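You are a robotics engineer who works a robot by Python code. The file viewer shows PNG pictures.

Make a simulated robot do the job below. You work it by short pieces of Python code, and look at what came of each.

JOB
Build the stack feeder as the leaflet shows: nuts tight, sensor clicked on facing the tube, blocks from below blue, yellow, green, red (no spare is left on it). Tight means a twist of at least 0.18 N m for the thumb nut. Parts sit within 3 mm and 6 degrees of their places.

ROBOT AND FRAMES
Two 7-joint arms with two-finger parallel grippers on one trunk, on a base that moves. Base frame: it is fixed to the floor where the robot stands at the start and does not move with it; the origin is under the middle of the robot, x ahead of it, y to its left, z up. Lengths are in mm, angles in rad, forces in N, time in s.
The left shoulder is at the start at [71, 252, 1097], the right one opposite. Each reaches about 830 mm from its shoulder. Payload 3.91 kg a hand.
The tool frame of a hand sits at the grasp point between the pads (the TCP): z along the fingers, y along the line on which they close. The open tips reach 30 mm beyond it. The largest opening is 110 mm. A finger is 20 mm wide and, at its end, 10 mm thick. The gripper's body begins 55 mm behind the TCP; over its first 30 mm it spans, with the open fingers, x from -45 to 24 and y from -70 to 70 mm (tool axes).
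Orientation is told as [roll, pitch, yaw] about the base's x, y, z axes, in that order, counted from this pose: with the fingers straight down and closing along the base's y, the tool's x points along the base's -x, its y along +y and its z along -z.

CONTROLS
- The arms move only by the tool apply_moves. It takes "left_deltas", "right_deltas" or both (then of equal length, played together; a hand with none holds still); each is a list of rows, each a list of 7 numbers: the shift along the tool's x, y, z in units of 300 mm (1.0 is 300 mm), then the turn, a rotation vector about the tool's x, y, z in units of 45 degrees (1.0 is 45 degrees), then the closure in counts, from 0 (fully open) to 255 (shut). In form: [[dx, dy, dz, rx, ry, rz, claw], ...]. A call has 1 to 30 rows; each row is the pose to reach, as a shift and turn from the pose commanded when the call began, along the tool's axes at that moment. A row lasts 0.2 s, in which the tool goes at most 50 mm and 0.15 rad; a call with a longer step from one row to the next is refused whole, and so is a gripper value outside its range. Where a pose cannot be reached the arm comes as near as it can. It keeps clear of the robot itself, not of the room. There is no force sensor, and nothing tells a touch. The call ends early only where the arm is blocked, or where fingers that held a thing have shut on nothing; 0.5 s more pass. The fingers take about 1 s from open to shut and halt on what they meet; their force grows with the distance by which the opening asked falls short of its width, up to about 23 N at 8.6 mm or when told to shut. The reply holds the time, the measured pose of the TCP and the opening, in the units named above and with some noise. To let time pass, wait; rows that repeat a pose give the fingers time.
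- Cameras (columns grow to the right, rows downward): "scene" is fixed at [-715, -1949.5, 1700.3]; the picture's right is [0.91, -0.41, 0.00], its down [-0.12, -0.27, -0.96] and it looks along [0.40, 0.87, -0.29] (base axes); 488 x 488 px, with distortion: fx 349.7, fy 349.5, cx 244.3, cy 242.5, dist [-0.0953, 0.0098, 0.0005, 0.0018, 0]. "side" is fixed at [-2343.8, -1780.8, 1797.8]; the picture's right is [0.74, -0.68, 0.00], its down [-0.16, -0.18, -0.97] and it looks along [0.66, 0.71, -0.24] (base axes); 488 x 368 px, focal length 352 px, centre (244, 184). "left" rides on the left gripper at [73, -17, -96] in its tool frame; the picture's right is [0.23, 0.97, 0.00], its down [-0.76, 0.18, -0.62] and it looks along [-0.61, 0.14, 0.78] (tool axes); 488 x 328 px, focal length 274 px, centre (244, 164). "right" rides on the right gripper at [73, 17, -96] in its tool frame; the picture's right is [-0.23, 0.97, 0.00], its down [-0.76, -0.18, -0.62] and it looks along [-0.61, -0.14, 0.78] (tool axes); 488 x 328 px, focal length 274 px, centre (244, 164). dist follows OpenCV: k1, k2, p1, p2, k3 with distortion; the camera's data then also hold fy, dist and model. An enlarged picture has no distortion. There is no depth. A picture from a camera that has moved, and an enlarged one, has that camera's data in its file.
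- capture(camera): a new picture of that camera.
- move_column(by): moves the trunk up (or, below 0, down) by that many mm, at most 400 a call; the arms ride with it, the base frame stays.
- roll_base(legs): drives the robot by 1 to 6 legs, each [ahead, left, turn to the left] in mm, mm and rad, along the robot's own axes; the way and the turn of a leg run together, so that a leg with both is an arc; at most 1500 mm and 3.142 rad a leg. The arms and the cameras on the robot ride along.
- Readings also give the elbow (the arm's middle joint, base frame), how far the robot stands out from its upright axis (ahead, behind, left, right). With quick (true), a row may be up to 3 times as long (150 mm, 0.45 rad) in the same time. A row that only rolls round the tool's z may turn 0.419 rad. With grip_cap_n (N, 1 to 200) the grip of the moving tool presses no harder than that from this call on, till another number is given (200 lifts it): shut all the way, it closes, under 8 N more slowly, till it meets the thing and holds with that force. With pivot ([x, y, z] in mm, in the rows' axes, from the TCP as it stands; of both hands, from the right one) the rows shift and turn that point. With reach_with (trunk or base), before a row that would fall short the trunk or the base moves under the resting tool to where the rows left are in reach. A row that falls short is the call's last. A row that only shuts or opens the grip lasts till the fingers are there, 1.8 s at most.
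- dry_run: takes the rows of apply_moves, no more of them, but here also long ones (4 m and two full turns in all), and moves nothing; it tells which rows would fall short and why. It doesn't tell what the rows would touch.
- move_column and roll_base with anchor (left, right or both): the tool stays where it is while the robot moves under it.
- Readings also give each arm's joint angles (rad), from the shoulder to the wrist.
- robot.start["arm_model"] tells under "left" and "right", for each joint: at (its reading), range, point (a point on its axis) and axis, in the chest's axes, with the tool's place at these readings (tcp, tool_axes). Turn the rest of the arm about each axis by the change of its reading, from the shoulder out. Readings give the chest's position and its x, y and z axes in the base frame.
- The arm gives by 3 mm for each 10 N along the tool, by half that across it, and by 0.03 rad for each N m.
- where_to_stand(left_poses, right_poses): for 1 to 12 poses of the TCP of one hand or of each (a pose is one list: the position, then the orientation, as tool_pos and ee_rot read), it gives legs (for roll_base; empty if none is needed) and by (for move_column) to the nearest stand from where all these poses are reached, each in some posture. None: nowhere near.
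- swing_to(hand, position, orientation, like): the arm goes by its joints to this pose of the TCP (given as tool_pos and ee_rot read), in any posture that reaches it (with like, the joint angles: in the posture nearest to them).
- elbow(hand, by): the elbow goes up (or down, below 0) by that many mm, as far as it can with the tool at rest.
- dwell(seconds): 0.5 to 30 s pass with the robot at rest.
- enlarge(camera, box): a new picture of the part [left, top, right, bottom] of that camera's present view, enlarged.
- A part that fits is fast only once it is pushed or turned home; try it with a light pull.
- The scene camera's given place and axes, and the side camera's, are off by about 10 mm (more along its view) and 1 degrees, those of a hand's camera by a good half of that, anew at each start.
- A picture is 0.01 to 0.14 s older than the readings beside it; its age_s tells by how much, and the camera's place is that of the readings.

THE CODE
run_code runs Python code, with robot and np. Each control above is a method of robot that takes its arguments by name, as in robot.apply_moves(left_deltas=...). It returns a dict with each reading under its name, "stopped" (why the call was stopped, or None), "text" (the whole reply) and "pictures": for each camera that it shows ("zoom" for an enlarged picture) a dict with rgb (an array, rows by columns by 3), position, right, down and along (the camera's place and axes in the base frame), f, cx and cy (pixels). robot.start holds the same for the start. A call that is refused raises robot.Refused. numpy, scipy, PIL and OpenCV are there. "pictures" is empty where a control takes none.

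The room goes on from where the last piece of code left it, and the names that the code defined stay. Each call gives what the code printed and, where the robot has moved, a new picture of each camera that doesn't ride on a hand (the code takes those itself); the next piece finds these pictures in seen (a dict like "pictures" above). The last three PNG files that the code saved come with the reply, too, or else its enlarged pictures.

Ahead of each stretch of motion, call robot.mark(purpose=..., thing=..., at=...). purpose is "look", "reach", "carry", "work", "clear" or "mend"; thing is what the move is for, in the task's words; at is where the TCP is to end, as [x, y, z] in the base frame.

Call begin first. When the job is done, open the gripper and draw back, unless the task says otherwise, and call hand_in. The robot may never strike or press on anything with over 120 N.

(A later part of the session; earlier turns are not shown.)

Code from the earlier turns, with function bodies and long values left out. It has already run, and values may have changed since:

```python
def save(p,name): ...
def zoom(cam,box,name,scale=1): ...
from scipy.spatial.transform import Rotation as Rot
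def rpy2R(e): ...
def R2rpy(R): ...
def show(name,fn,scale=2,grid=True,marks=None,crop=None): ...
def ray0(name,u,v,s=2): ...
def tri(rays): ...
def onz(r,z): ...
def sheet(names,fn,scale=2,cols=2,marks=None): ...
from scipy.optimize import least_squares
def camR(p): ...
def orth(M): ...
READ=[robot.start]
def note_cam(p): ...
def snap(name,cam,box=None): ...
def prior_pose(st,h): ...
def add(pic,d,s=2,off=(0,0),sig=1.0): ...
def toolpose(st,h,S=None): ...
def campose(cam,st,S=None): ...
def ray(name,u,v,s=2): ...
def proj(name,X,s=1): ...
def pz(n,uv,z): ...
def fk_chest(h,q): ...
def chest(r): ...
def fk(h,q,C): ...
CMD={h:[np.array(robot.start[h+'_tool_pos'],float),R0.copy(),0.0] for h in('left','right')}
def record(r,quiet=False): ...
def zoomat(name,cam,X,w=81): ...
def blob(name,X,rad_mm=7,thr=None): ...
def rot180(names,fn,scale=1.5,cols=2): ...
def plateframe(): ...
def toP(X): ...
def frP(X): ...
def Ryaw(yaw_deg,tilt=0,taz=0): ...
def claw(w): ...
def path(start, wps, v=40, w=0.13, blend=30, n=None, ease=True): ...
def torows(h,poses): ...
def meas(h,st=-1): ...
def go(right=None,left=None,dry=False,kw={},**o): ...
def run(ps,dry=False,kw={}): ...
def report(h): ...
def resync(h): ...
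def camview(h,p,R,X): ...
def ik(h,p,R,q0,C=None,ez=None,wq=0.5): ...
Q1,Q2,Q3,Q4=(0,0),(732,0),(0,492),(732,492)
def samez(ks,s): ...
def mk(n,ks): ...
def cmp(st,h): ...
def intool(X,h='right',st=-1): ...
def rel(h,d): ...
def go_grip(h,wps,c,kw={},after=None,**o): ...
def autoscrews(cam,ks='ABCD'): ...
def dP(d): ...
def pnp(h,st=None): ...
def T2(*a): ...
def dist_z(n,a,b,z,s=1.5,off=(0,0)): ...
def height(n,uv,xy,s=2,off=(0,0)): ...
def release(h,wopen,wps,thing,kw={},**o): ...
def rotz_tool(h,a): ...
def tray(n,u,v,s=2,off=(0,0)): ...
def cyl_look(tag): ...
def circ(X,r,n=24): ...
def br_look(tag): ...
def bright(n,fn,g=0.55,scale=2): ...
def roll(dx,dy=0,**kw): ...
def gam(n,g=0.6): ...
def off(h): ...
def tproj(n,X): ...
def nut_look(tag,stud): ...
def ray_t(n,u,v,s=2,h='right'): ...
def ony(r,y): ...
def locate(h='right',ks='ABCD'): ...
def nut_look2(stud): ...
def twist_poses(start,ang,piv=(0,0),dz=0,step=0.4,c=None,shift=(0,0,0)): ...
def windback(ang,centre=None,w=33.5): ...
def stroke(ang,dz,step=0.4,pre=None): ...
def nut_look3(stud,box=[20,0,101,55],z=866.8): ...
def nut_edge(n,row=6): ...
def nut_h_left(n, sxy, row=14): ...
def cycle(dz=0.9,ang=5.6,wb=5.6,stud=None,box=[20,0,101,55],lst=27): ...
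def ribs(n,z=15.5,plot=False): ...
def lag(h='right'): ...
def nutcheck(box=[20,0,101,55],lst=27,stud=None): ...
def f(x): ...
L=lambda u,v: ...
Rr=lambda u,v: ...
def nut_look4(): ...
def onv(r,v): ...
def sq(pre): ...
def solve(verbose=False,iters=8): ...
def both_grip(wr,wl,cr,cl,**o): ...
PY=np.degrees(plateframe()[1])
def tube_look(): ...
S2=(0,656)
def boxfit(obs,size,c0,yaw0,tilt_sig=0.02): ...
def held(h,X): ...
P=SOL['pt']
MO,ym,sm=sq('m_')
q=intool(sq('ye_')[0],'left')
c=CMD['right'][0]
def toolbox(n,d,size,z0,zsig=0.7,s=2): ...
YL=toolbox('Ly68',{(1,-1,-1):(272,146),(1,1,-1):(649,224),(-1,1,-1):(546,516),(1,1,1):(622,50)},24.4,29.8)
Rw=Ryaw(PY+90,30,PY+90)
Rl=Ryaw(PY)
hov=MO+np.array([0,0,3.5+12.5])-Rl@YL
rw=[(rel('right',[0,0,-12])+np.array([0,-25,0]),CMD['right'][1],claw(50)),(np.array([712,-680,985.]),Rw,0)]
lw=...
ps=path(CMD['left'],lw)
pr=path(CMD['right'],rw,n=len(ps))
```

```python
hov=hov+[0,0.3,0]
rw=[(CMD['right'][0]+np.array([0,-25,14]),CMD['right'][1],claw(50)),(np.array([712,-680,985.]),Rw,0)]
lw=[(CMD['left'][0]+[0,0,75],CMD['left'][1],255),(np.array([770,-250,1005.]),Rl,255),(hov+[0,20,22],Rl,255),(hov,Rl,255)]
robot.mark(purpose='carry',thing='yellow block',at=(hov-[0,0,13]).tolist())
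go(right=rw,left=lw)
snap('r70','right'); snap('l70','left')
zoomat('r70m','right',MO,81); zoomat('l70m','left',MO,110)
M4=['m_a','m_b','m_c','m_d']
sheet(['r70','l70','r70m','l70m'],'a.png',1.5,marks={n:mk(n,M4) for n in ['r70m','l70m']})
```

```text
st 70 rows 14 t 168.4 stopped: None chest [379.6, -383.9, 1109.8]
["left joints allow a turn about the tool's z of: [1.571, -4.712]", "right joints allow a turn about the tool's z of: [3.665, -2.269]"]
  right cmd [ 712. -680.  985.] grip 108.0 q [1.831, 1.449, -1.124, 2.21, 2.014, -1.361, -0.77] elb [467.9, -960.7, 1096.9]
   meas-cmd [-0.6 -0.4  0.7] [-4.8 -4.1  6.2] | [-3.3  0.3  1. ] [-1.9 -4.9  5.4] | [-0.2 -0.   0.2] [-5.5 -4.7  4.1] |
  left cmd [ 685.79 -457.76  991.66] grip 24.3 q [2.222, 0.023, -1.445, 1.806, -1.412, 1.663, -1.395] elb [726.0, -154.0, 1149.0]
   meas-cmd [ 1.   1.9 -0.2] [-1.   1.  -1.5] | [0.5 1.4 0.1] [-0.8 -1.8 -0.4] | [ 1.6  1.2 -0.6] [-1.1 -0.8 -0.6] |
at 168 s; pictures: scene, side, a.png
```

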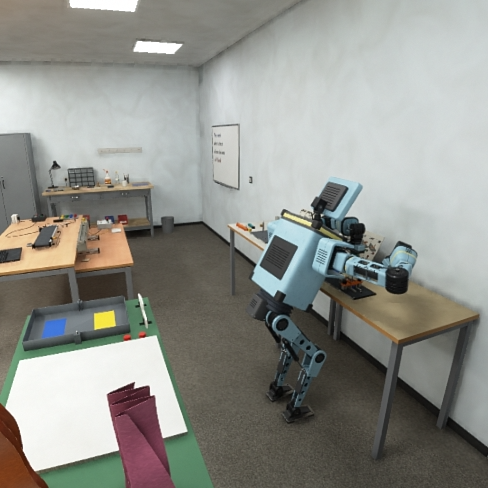

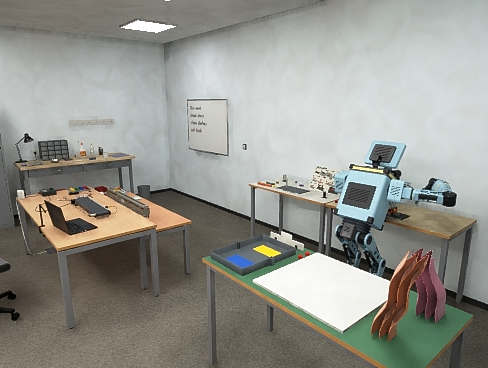

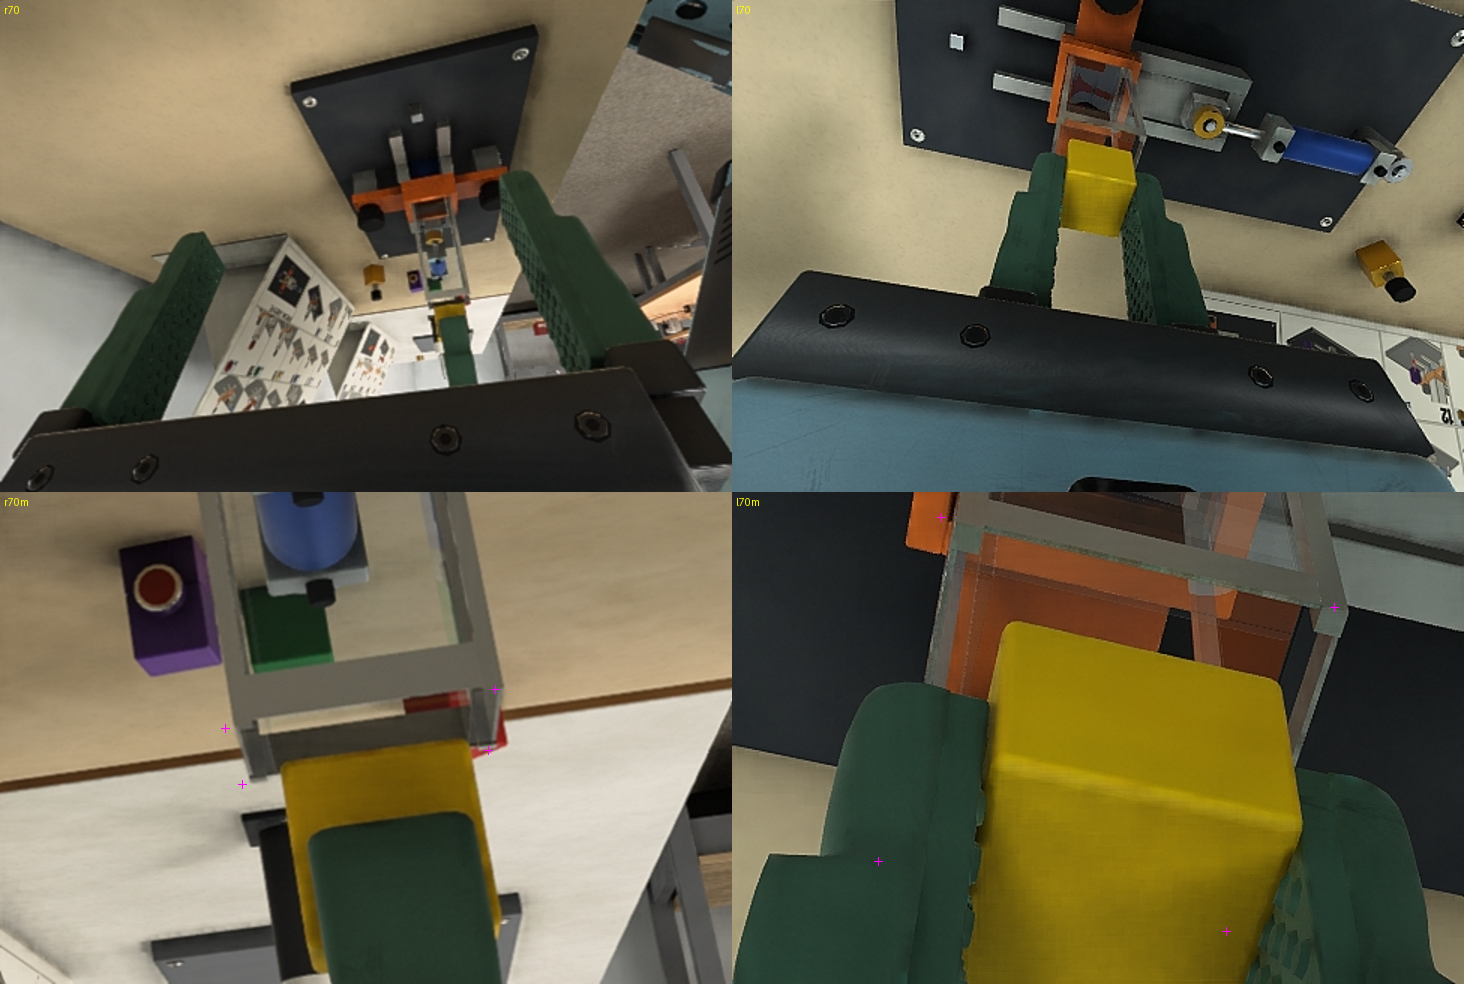

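```python
locate('right'); locate('left')
zoomat('r70m','right',MO+[0,0,5],61); zoomat('l70m','left',MO+[-8,0,0],100)
sheet(['r70m','l70m'],'a.png',2,1,marks={n:mk(n,M4) for n in ['r70m','l70m']})
print([np.array(mk(n,M4))*2 for n in ['r70m','l70m']])
print(held('left',YL+[0,0,12.5])-MO)
```

```text
right [('A', True, 1.09, array([ 4.1, -2. ])), ('B', True, 0.87, array([ 3.8, -1. ])), ('C', True, 1.01, array([ 3.8, -2.6])), ('D', True, 1.05, array([ 4.1, -1.6]))]
pnp right 4 rms 0.25 [ 0.55 -0.16  0.3   0.08 -0.05 -1.62]
70 right vision [ 710.59 -680.23  986.13] others-vision [ 0.8 -0.2 -0.4] [-1.5  0.4  2. ] | [-1.9  0.5 -0.2] [ 1.3 -0.3  1.2] | [ 1.2  0.2 -1. ] [-2.2 -0.1 -0.1] | [ 1.4  0.2 -1.1] [ 3.3  4.6 -4.2] |
left [('A', True, 0.84, array([5.8, 4.1])), ('B', True, 1.04, array([7.2, 1.8])), ('D', True, 1.04, array([7.9, 0.7]))]
pnp left 3 rms 0.75 [-0.05 -1.25  0.14 -0.74  0.46  0.5 ]
70 left vision [ 686.48 -457.37  991.76] others-vision [ 0.3  1.5 -0.3] [ 0.7  1.  -1.1] | [-0.2  1.  -0. ] [ 0.8 -1.9  0.1] | [ 0.9  0.8 -0.7] [ 0.5 -0.9 -0.1] | [-0.7 -0.4 -0.1] [ 1.6 -0.1  0.4] |
[array([[712.7 , 181.09],
       [699.99, 288.5 ],
       [264.47, 348.57],
       [234.51, 248.69]]), array([[244.69, 118.21],
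       [811.9 , 249.1 ],
       [654.04, 716.92],
       [150.14, 616.02]])]
[0.69 0.62 3.6 ]
at 168 s; pictures: a.png
```

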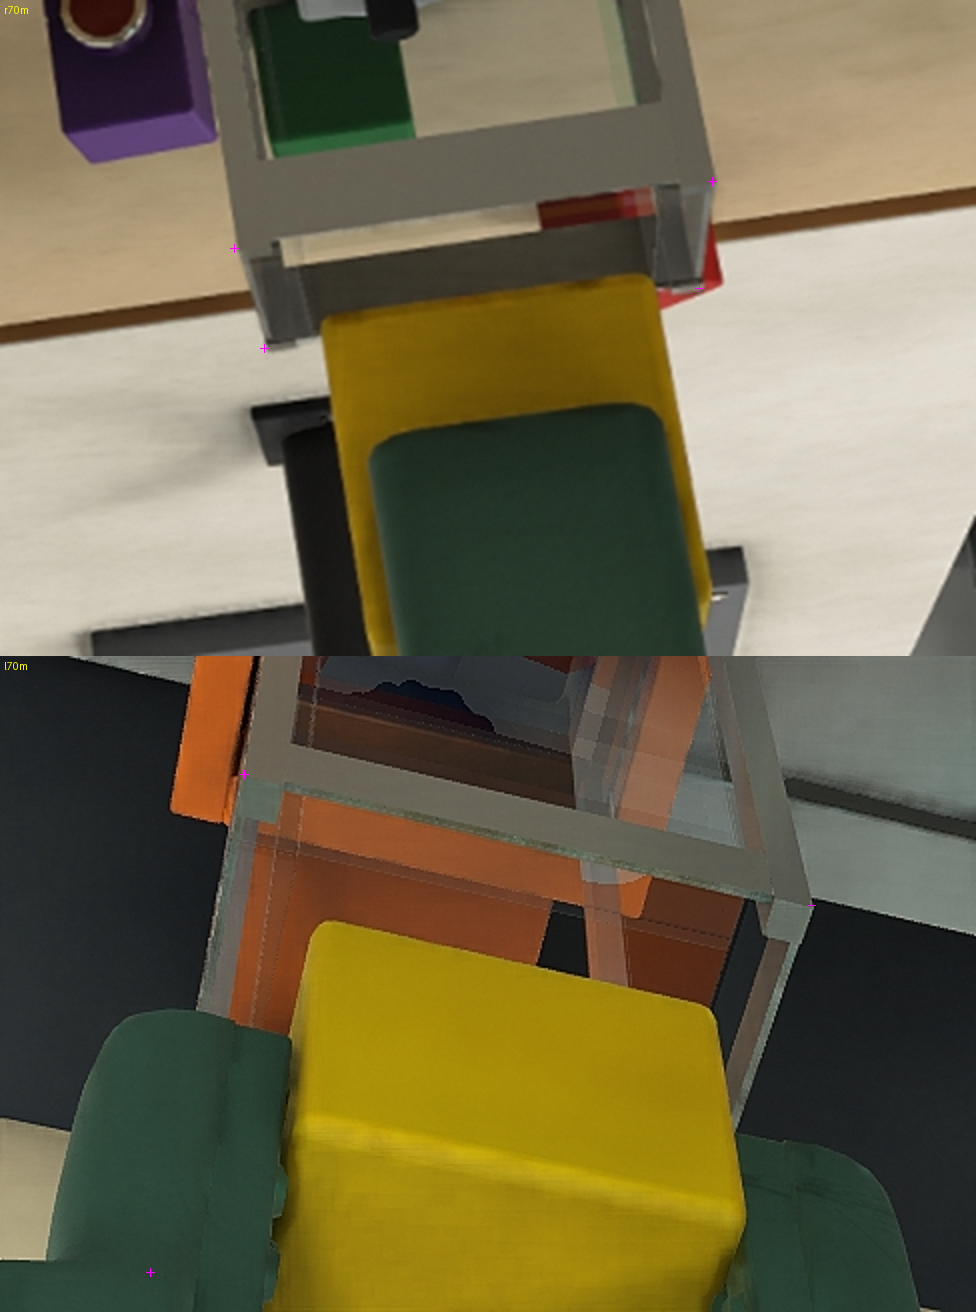

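```python
def onv(r,v):
    o,d=r; o2=toP(o); d2=toP(o+d)-o2; return o2+d2*(v-o2[1])/d2[1]
def onu(r,u):
    o,d=r; o2=toP(o); d2=toP(o+d)-o2; return o2+d2*(u-o2[0])/d2[0]
add('r70m',{'m_a':(714,181),'m_b':(703,289),'m_c':(268,350),'m_d':(238,248)},2,Q1,1.5)
add('l70m',{'m_a':(244,775),'m_b':(813,906)},2,S2,2)
pnp('right'); pnp('left')
m=toP(MO); print('mouth',m,[toP(P[k]) for k in M4])
a,b=onv(ray('r70m',320,317),m[1]-11.8),onv(ray('r70m',652,272),m[1]-11.8); print(a,b,(a+b)/2-m)
print(toP(held('left',YL+[0,0,12.5]))-m)
zoomat('r70b','right',frP([0,-12,825]),61)
cs=[frP([sx*12.5,-12.5,z]) for sx in(-1,1) for z in (812,837)]
show(gam('r70b',0.55),'a.png',2,marks=mk('r70b',cs))
```

```text
pnp right 8 rms 0.31 [ 0.72 -0.15  0.25  0.07  0.65 -1.69]
pnp left 5 rms 0.6 [-0.08 -1.27  0.12 -0.65  0.33  0.5 ]
mouth [ -0.78   0.84 946.13] [array([-18.44, -16.7 , 946.17]), array([-18.41,  18.45, 946.17]), array([ 16.89,  18.4 , 946.09]), array([ 16.86, -16.79, 946.1 ])]
[ 11.67 -10.96 950.75] [-13.06 -10.96 950.9 ] [  0.08 -11.8    4.7 ]
[0.64 0.63 3.57]
at 168 s; pictures: a.png
```

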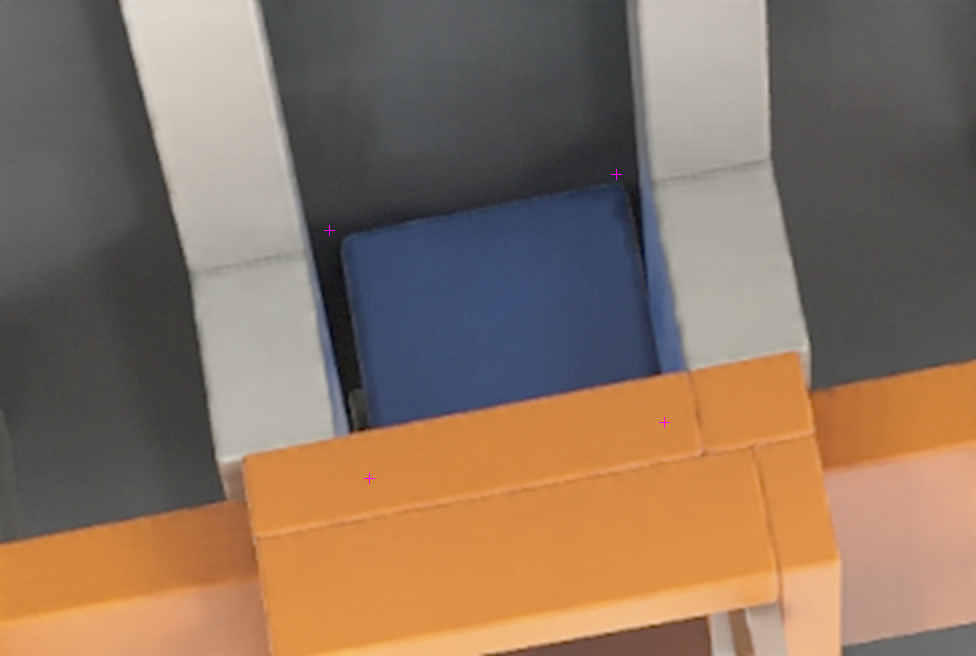

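```python
print('blue front edge',toP(onz(ray('r70b',341,236),812)),toP(onz(ray('r70b',626,182),812)))
p=CMD['left'][0]; d=dP([-0.35,-0.55,0])
run({'left':[(p+d+[0,0,-1.5],Rl,255),(p+d+[0,0,-4.5],Rl,255),(p+d+[0,0,-9],Rl,255),(p+d+[0,0,-13.3],Rl,255)]})
zoomat('r71m','right',MO+[0,0,5],61); zoomat('l71m','left',MO+[-8,0,0],100)
sheet(['r71m','l71m'],'a.png',1.5,2)
```

```text
blue front edge [ 11.62 -11.36 812.  ] [-13.23 -11.   812.  ]
st 71 rows 4 t 169.5 stopped: None chest [379.7, -383.9, 1109.8]
["left joints allow a turn about the tool's z of: [1.571, -4.712]"]
  left cmd [ 685.41 -458.29  978.36] grip 24.3 q [2.203, 0.021, -1.466, 1.813, -1.435, 1.648, -1.391] elb [725.4, -153.4, 1143.0]
   meas-cmd [2.2 0.3 0.1] [ 1.   1.  -1.5] | [1.4 0.3 0.8] [ 0.3 -2.3 -1.4] | [ 1.7  1.  -0.1] [ 1.  -0.9 -1. ] |
at 170 s; pictures: scene, side, a.png
```

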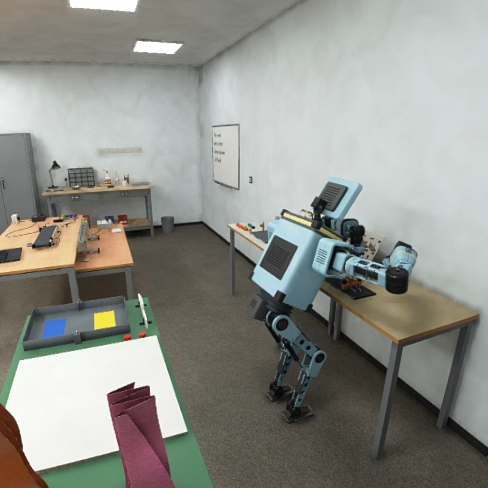

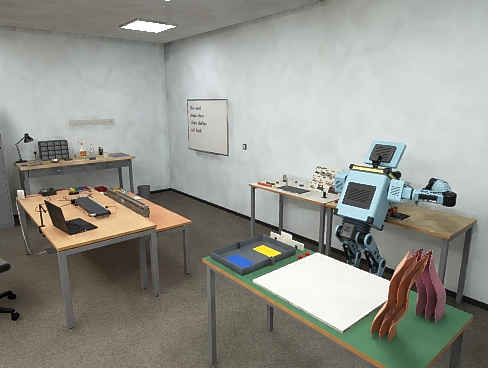

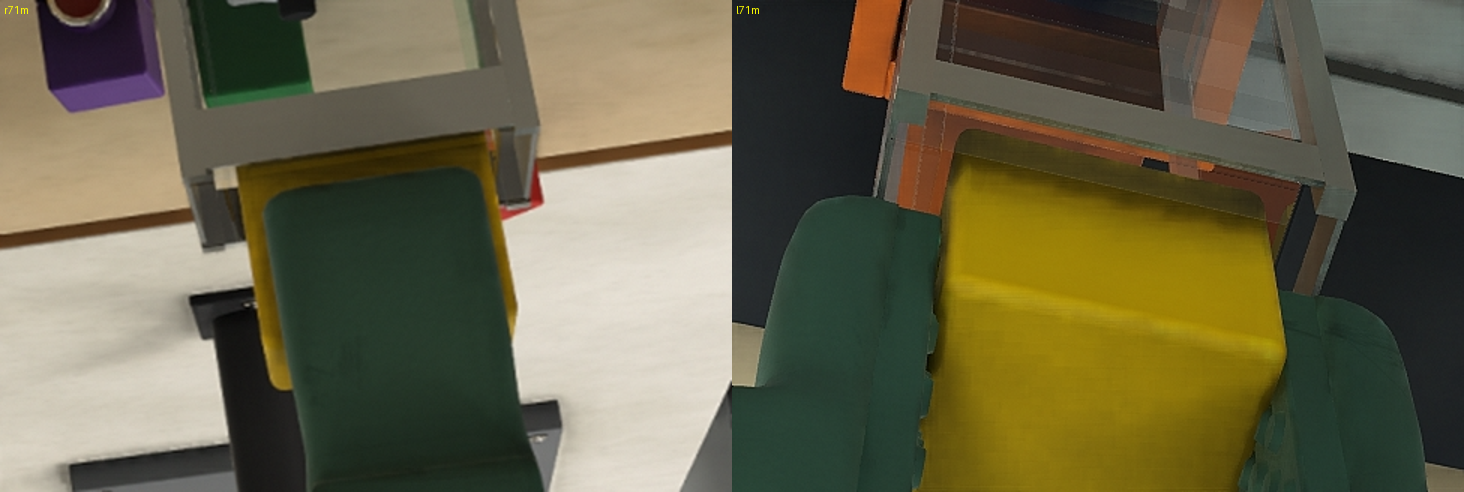

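```python
gc,gy,gs=sq('gr_'); print(gc,gy,gs)
Rg=Ryaw(gy); gp=np.array([gc[0],gc[1]+0.3,869.0])
p=CMD['left'][0]; c42=claw(44)
lw=[(p+[0,0,32],Rl,c42),(np.array([706,-170,950.]),Rg,c42),(gp+[0,0,28],Rg,c42),(gp,Rg,c42)]
go(left=lw,dry=True)
robot.mark(purpose='clear',thing='yellow block',at=p.tolist())
run({'left':[(p,Rl,c42)]})
zoomat('r72m','right',frP([0,0,890]),150)
show('r72m','a.png',1.5)
```

```text
[716.09 -40.24 824.02] -1.5795036974287633 24.590221184047365
14 rows: every row is in reach
st 72 rows 1 t 170.1 stopped: None chest [379.6, -383.9, 1109.8]
["left joints allow a turn about the tool's z of: [1.571, -4.712]"]
  left cmd [ 685.41 -458.29  978.36] grip 44.1 q [2.203, 0.021, -1.466, 1.813, -1.435, 1.648, -1.391] elb [725.4, -153.4, 1143.0]
   meas-cmd [2.1 0.2 0.1] [ 1.   1.  -1.5] | [1.4 0.1 0.8] [ 0.1 -2.4 -1.5] | [ 1.6  0.9 -0.1] [ 1.  -1.  -1.1] |
at 170 s; pictures: scene, side, a.png
```

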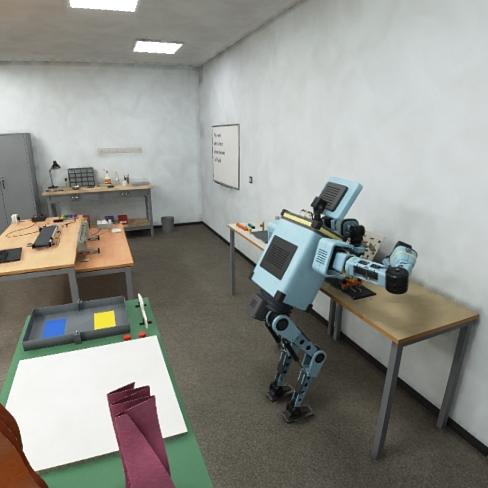

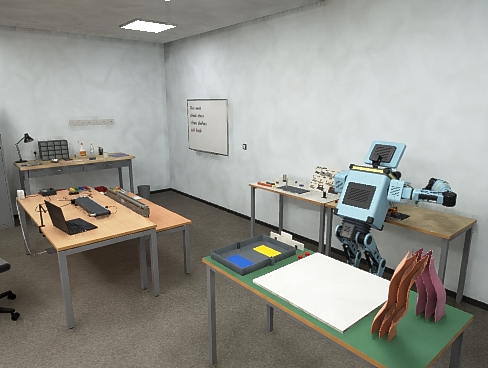

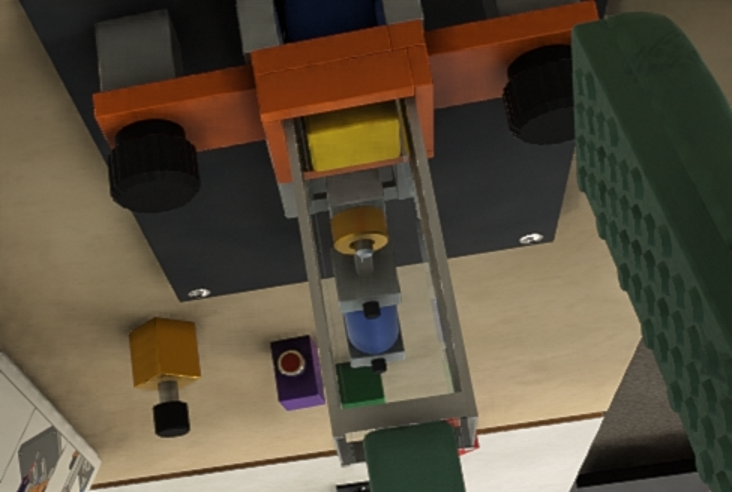

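```python
Rg=Ryaw(-2.0)
lw=[(p+[0,0,32],Rl,c42),(np.array([706,-170,960.]),Rg,c42),(gp+[0,0,28],Rg,c42),(gp,Rg,c42)]
robot.mark(purpose='reach',thing='green block',at=(gp-[0,0,28]).tolist())
go(left=lw)
snap('l73','left'); zoomat('l73g','left',gc-[0,0,8],100); zoomat('r73g','right',gc+[0,0,10],61)
G4=['gr_'+k for k in 'abcd']
show('l73','b.png',1.5)
sheet(['l73g','r73g'],'a.png',2,1,marks={n:mk(n,G4) for n in ['l73g','r73g']})
```

```text
st 73 rows 14 t 173.6 stopped: None chest [381.0, -384.9, 1108.1]
["left joints allow a turn about the tool's z of: [0.698, -5.236]"]
  left cmd [716.09 -39.94 869.  ] grip 44.1 q [1.915, 1.318, -1.499, 2.232, -1.669, 1.52, -2.271] elb [505.6, 179.6, 1078.4]
   meas-cmd [ 0.7 -0.4  2.8] [-0.  -1.  -3.1] | [0.6 0.4 2.4] [ 1.2 -1.8 -5.1] | [ 1.9 -0.6  2.6] [ 1.9 -0.7 -3.5] |
at 174 s; pictures: scene, side, b.png, a.png
```

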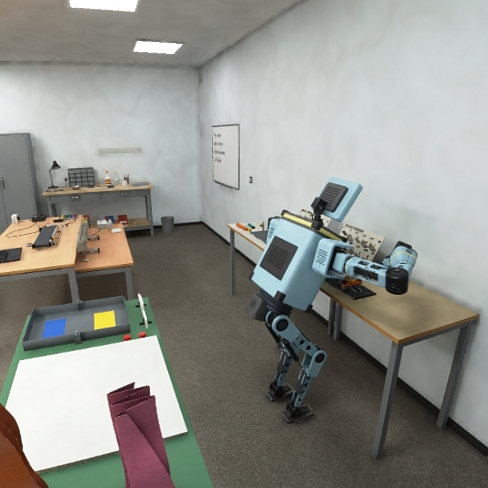

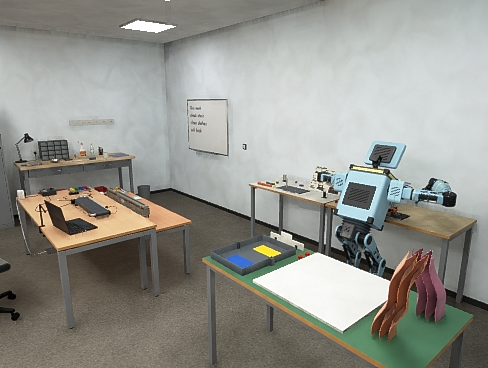

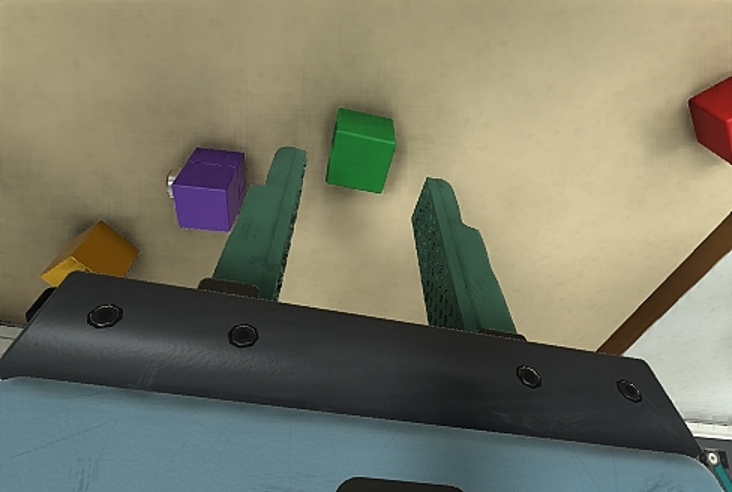

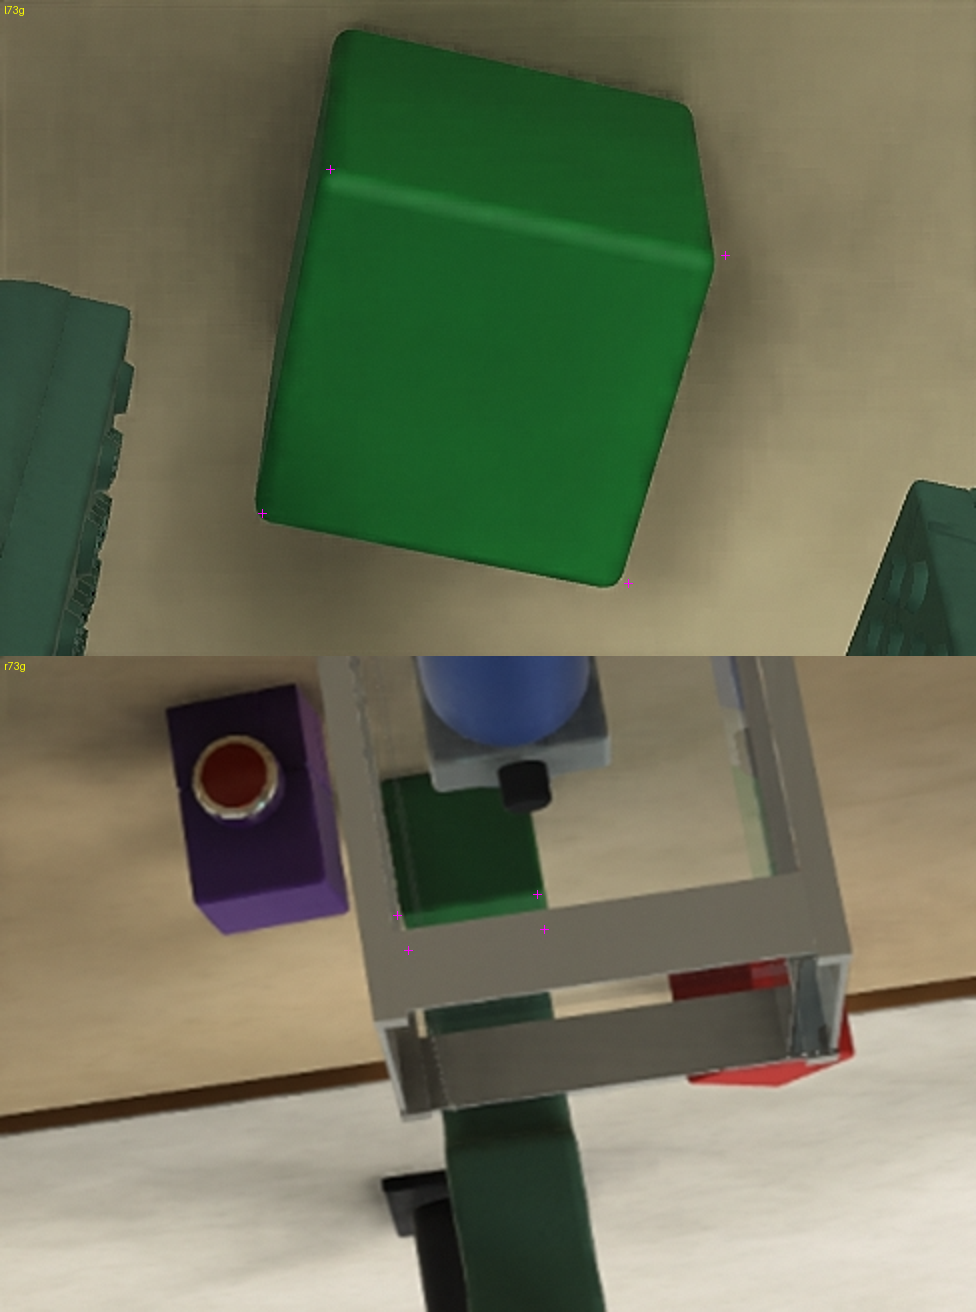

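```python
c,rv=boxfit([('l73g',2,np.array(Q1),{(-1,-1,1):(321,175),(-1,1,1):(715,261),(1,1,1):(620,590),(1,-1,1):(255,519),(-1,-1,-1):(334,26),(-1,1,-1):(692,103)})],24.4,gc-[0,0,12],-2.0)
print(c,intool(c,'left'),toolpose(73,'left')[0])
for k in G4+['se_a','se_b','se_c','se_d','sens','seye','red','knob','peg']: print(k,P[k])
sc,sy,ss=sq('se_'); print(sc,sy,ss)
zoomat('l73s','left',sc-[0,0,12],100); zoomat('l73r','left',[670,100,815],100)
S4=['se_'+k for k in 'abcd']
sheet([gam('l73s',0.7),'l73r'],'a.png',2,1,marks={'l73s_g':mk('l73s',S4)})
```

```text
boxfit rms 1.06 rot [-2.3  0.2  9.8]
[715.79 -40.96 813.51] [ 1.   -1.13 58.11] [716.75 -39.91 871.62]
gr_a [703.56 -52.32 824.08]
gr_b [704.33 -27.53 824.  ]
gr_c [728.57 -28.1  824.  ]
gr_d [727.91 -53.03 824.02]
se_a [ 735.22 -113.93  833.04]
se_b [733.79 -92.19 832.92]
se_c [755.26 -90.8  832.88]
se_d [ 756.68 -112.55  833.06]
sens [ 745.35 -102.15  832.93]
seye [1016.39 -570.49  815.06]
red [667.13 111.51 826.65]
knob [ 804.66 -166.04  855.21]
peg [ 682.95 -543.53  823.5 ]
[ 745.24 -102.37  832.98] 3.7152548264393706 21.64999566682577
at 174 s; pictures: a.png
```

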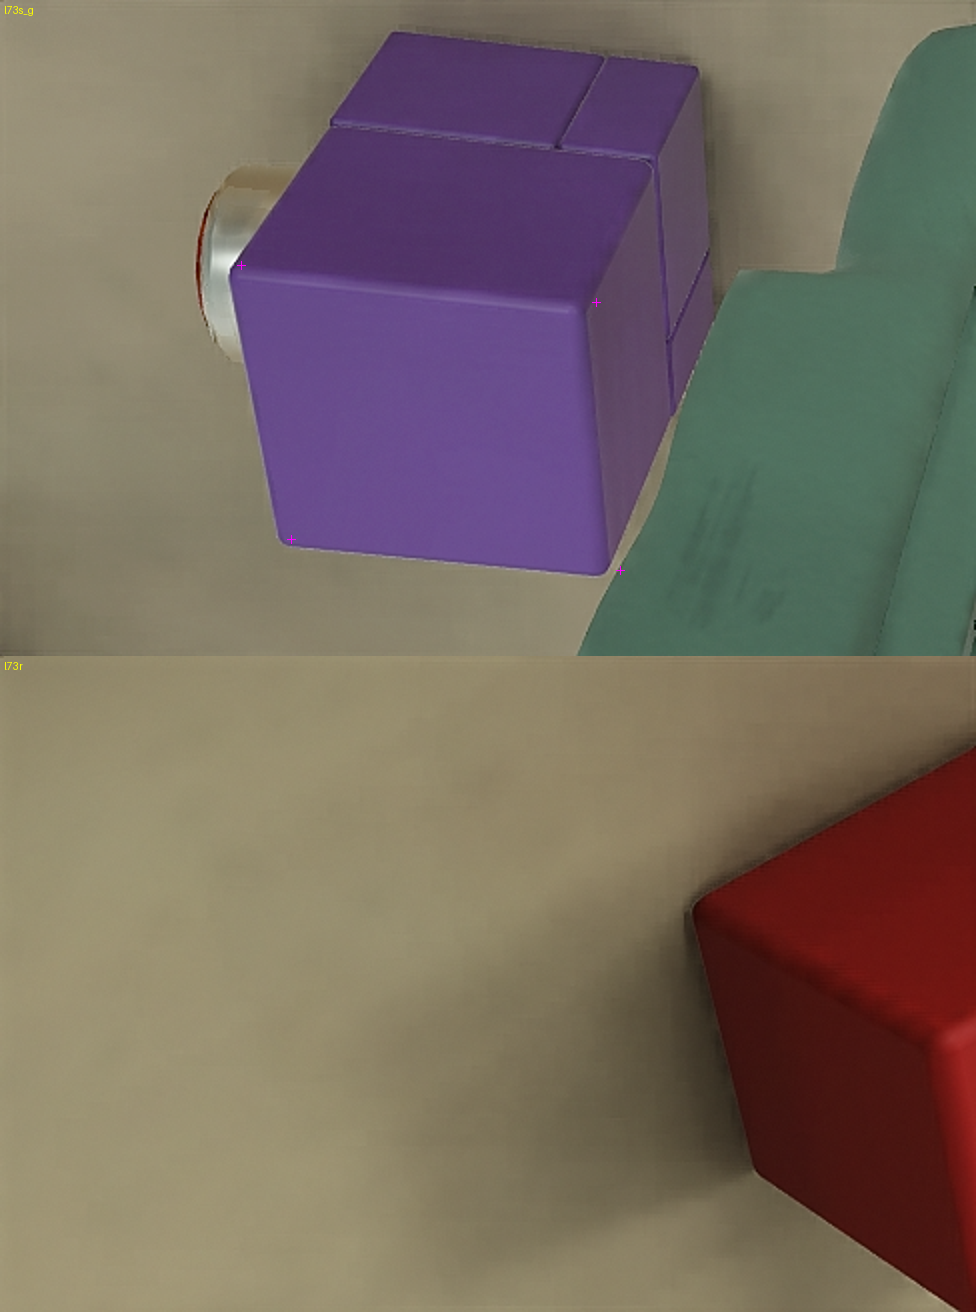

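```python
add('l73g',{'gr_a':(321,175),'gr_b':(715,261),'gr_c':(620,590),'gr_d':(255,519)},2,Q1,2)
add('l73s',{'se_a':(229,268),'se_b':(587,307),'se_c':(609,576),'se_d':(280,545)},2,Q1,2)
print('red bottom corners',onz(ray('l73r',690,906-656),801),onz(ray('l73r',754,1169-656),801),onz(ray('l73r',930,1043-656),825.5))
Rg=Ryaw(-1.6); g=rel('left',[0.9,-1.0,29.0])
go_grip('left',[(g,Rg,c42)],255,v=16)
snap('l74h','left',[190,95,310,176]); show('l74h','a.png',2)
```

```text
red bottom corners [670.9   95.63 801.  ] [686.8  113.25 801.  ] [670.63  94.72 825.5 ]
st 74 rows 6 t 175.3 stopped: None chest [380.9, -385.0, 1108.1]
["left joints allow a turn about the tool's z of: [0.698, -5.236]"]
  left cmd [715.16 -40.91 840.  ] grip 24.1 q [1.852, 1.307, -1.529, 2.222, -1.738, 1.461, -2.255] elb [508.7, 181.6, 1071.9]
   meas-cmd [0.5 0.  2.5] [ 1.1  2.  -1.1] | [-0.4 -0.2  3.2] [ 1.6 -1.6 -0.4] | [ 1.1 -1.   2.2] [ 3.6  0.9 -2.7] |
at 175 s; pictures: scene, side, a.png
```

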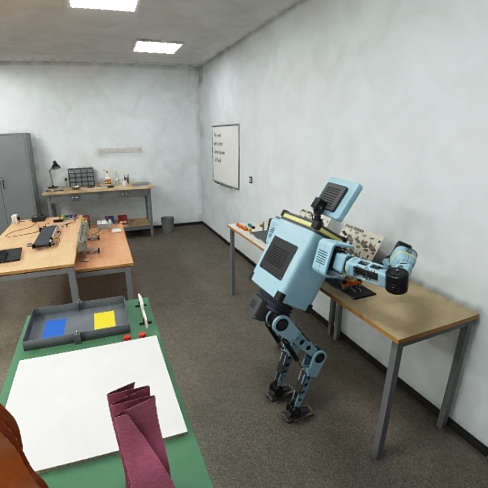

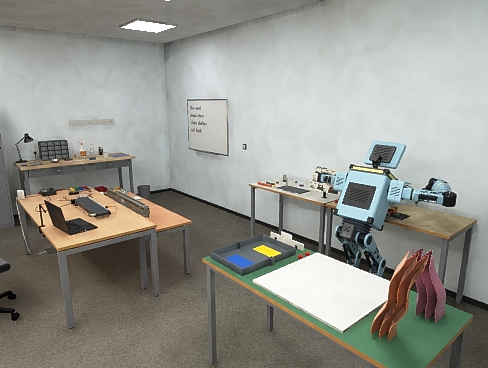

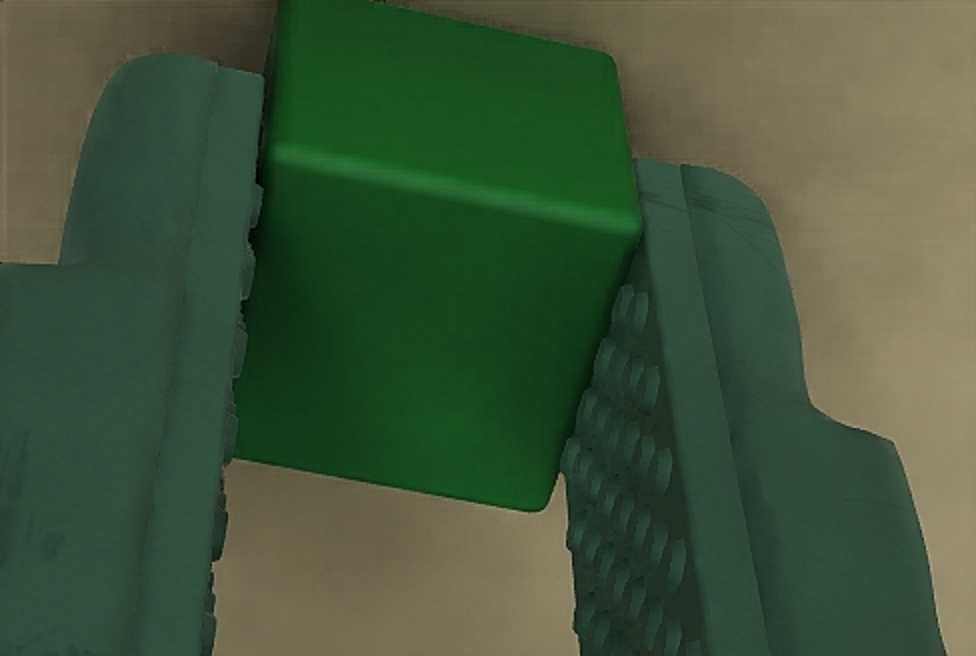

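```python
GL=toolbox('l74h',{(1,-1,-1):(267,146),(1,1,-1):(643,222),(-1,1,-1):(544,514),(1,1,1):(614,54)},24.4,30.0)
hov=MO+np.array([0,0,3.5+12.5])-Rl@GL+np.array([-0.6,-0.3,0])
lw=[(CMD['left'][0]+[0,0,70],CMD['left'][1],255),(np.array([700,-230,1005.]),Rl,255),(hov+[0,20,22],Rl,255),(hov,Rl,255)]
robot.mark(purpose='carry',thing='green block',at=(hov-[0,0,13]).tolist())
go(left=lw)
def hoverpics():
    st=len(READ)-1
    locate('right'); locate('left','ABD')
    a,b=f'r{st}m',f'l{st}m'
    zoomat(a,'right',MO+[0,0,5],61); zoomat(b,'left',MO+[-8,0,0],100)
    sheet([a,b],'a.png',2,1,marks={n:mk(n,M4) for n in [a,b]})
    print([(np.array(mk(n,M4))*2).round().tolist() for n in [a,b]])
hoverpics()
print(toP(held('left',GL+[0,0,12.5]))-m)
```

```text
toolbox rms 0.5 [-0.82 -0.06 29.92] [-0.6 -5.2 -6.1]
st 75 rows 15 t 178.8 stopped: None chest [381.1, -384.8, 1107.9]
["left joints allow a turn about the tool's z of: [1.571, -4.712]"]
  left cmd [ 684.76 -458.09  992.05] grip 24.1 q [2.253, 0.017, -1.459, 1.801, -1.386, 1.644, -1.393] elb [724.5, -156.6, 1153.5]
   meas-cmd [ 1.1 -1.4 -0.4] [ 0.   1.  -0.5] | [ 1.  -0.8  0.5] [-1.5 -1.1 -1.1] | [ 1.6 -1.7  0.3] [0.1 2.2 0.2] |
right [('B', True, 0.92, array([ 0.7, -1.6])), ('C', True, 1.02, array([-0.4, -4.4])), ('D', True, 1.05, array([-0.8, -4.7]))]
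pnp right 3 rms 0.31 [-0.02  0.41  0.61 -0.09 -0.2  -0.36]
75 right vision [ 711.1  -679.99  985.65] others-vision [ 1.6 -0.8 -0.2] [-0.9 -0.8  1.2] | [-1.6 -0.  -1.1] [ 1.1  1.2 -0.5] | [ 1.8 -0.5 -0. ] [-1.7 -0.2 -1.7] | [ 0.9 -0.  -0.7] [ 3.9  3.3 -5. ] |
left [('A', True, 0.98, array([-9.6,  8.2])), ('B', True, 1.03, array([-6.4,  5. ])), ('D', True, 1.04, array([-5.9,  4.8]))]
pnp left 3 rms 0.18 [-1.    0.84 -0.31  0.23  0.51  0.9 ]
75 left vision [ 684.81 -458.34  991.82] others-vision [ 1.1 -1.2 -0.1] [ 0.6  0.5 -0.6] | [ 0.9 -0.5  0.7] [-1.  -1.5 -1.2] | [ 1.5 -1.4  0.6] [0.6 1.7 0.1] | [-0.   0.3  0.2] [ 0.5 -0.5 -0.1] |
[[[718.0, 171.0], [705.0, 278.0], [269.0, 339.0], [239.0, 239.0]], [[244.0, 121.0], [813.0, 252.0], [653.0, 719.0], [147.0, 618.0]]]
[-0.55 -0.6   3.26]
at 179 s; pictures: scene, side, a.png
```

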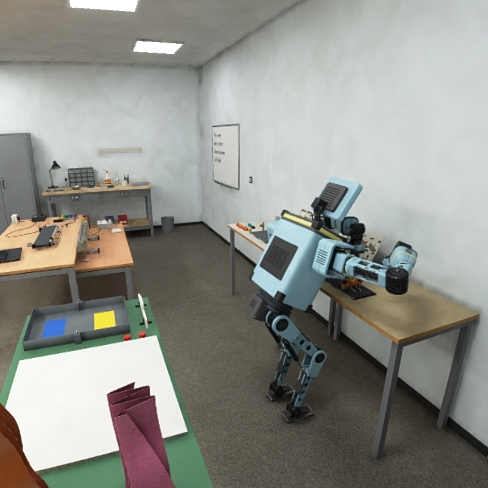

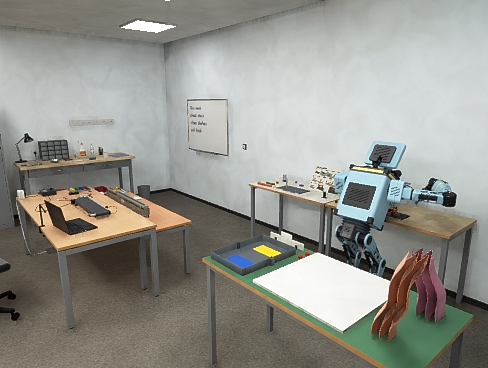

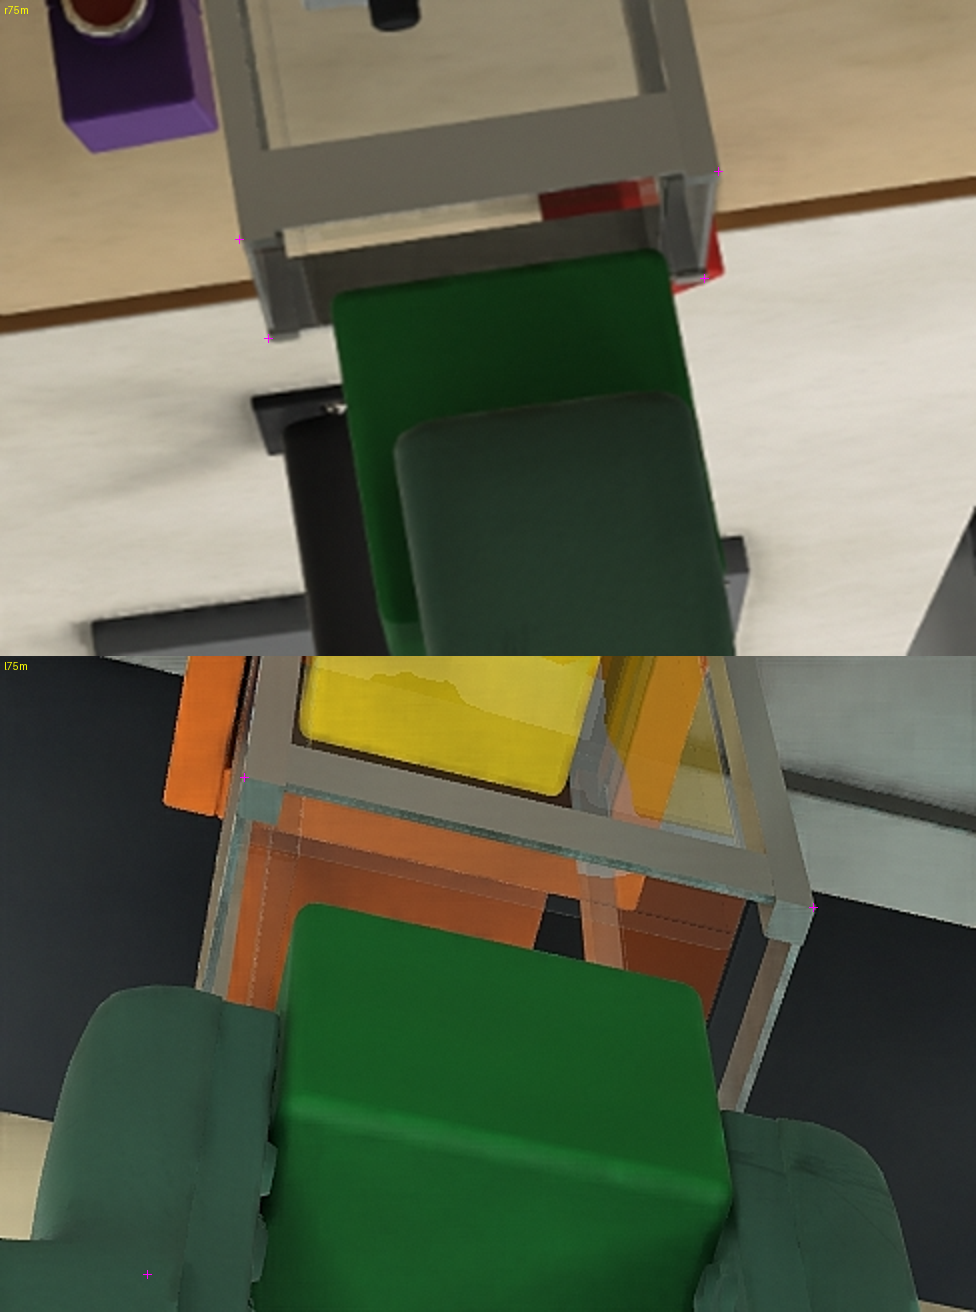

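```python
def lower(d,dz,R=None):
    p=CMD['left'][0]; d=dP([d[0],d[1],0]); R=CMD['left'][1] if R is None else R
    run({'left':[(p+d+[0,0,-dz*f],R,255) for f in (0.11,0.34,0.68,1)]})
    st=len(READ)-1; a,b=f'r{st}m',f'l{st}m'
    zoomat(a,'right',MO+[0,0,5],61); zoomat(b,'left',MO+[-8,0,0],100)
    sheet([a,b],'a.png',1.5,2)
lower((0.25,0.5),13.0)
```

```text
st 76 rows 4 t 179.8 stopped: None chest [381.1, -384.9, 1107.8]
["left joints allow a turn about the tool's z of: [1.571, -4.712]"]
  left cmd [ 685.03 -457.6   979.05] grip 24.1 q [2.234, 0.021, -1.48, 1.813, -1.41, 1.627, -1.391] elb [727.2, -151.1, 1148.6]
   meas-cmd [ 0.2 -1.5  1.4] [ 0.   1.  -0.5] | [ 0.3 -1.3  0.9] [-2.3 -0.5 -0.5] | [ 1.7 -1.4  0.4] [ 0.1  1.1 -0.9] |
at 180 s; pictures: scene, side, a.png
```

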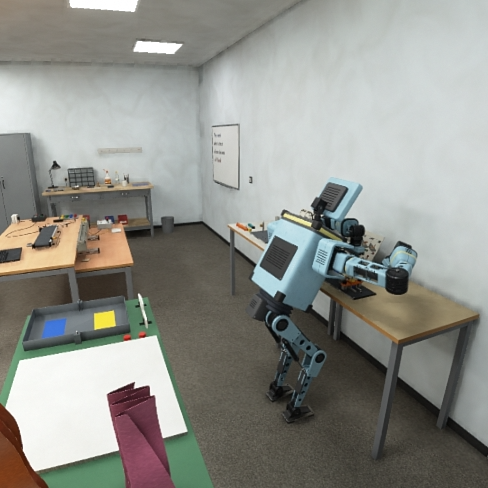

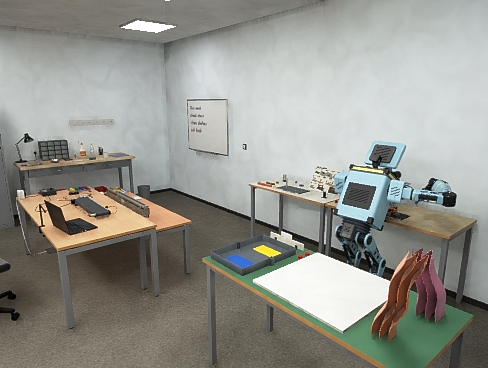

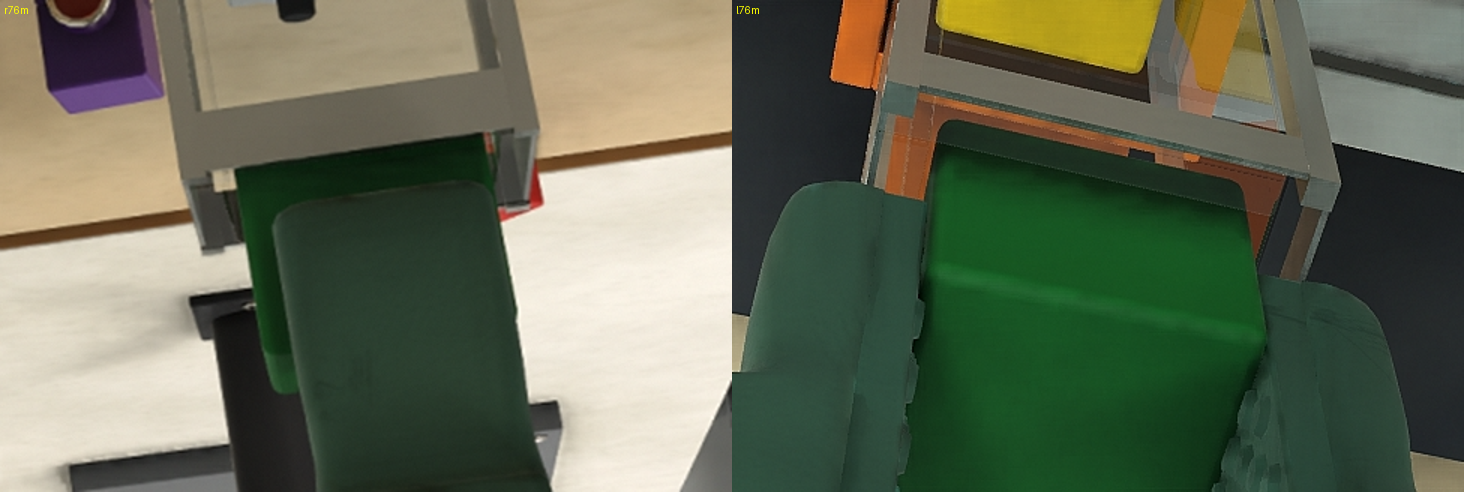

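```python
p=CMD['left'][0]
robot.mark(purpose='clear',thing='green block',at=p.tolist())
run({'left':[(p,Rl,c42)]})
zoomat('r77m','right',frP([0,0,890]),150); show('r77m','a.png',1.5)
Rr=Ryaw(48.5); rp=np.array([669.7,113.0,869.0])
lw=[(p+[0,0,32],Rl,c42),(np.array([674,-40,960.]),Ryaw(40),c42),(rp+[0,0,28],Rr,c42),(rp,Rr,c42)]
go(left=lw+[(rp-[0,0,30],Rr,c42)],dry=True)
```

```text
st 77 rows 1 t 180.4 stopped: None chest [381.1, -384.9, 1107.9]
["left joints allow a turn about the tool's z of: [1.571, -4.712]"]
  left cmd [ 685.03 -457.6   979.05] grip 44.1 q [2.234, 0.023, -1.478, 1.815, -1.41, 1.627, -1.391] elb [724.1, -151.9, 1148.1]
   meas-cmd [ 0.3 -1.   1.5] [ 0.   1.  -0.5] | [ 0.4 -0.9  0.9] [-2.5 -0.5 -0.5] | [ 1.7 -1.   1.2] [-1.8  0.7 -1.2] |
19 rows: every row is in reach
at 181 s; pictures: scene, side, a.png
```

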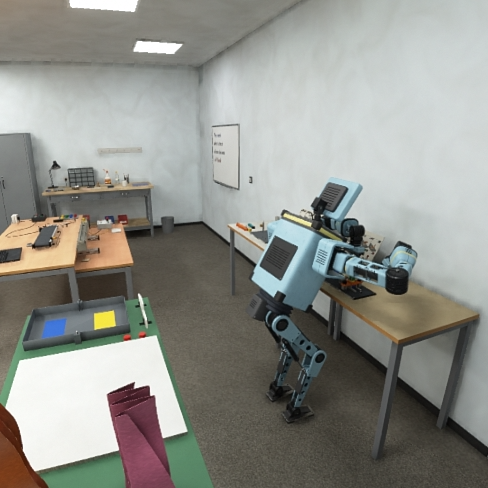

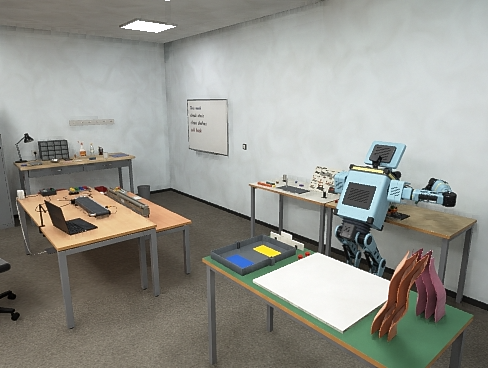

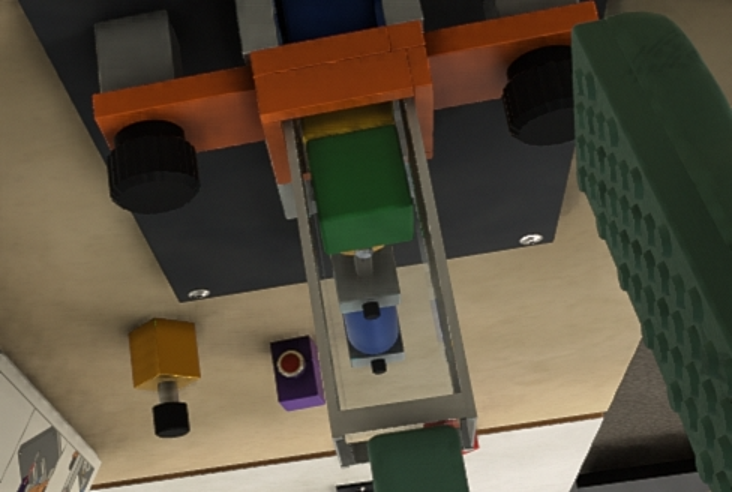

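```python
robot.mark(purpose='reach',thing='red block',at=(rp-[0,0,29]).tolist())
go(left=lw)
snap('l78','left'); zoomat('l78r','left',[669.7,113,816],100)
show('l78','b.png',1.5); show('l78r','a.png',2)
```

```text
st 78 rows 18 t 185.1 stopped: None chest [380.9, -384.9, 1108.4]
["left joints allow a turn about the tool's z of: [1.047, -4.887]"]
  left cmd [669.7 113.  869. ] grip 44.1 q [2.037, 1.71, -1.637, 2.108, -1.628, 1.461, -1.897] elb [380.1, 201.1, 1096.6]
   meas-cmd [ 1.  -1.5  3.1] [2.1 0.8 1.5] | [ 1.7 -1.5  3.5] [-0.  -4.2  2.9] | [ 2.3 -1.7  3.7] [ 0.8 -2.7  3.1] |
at 185 s; pictures: scene, side, b.png, a.png
```

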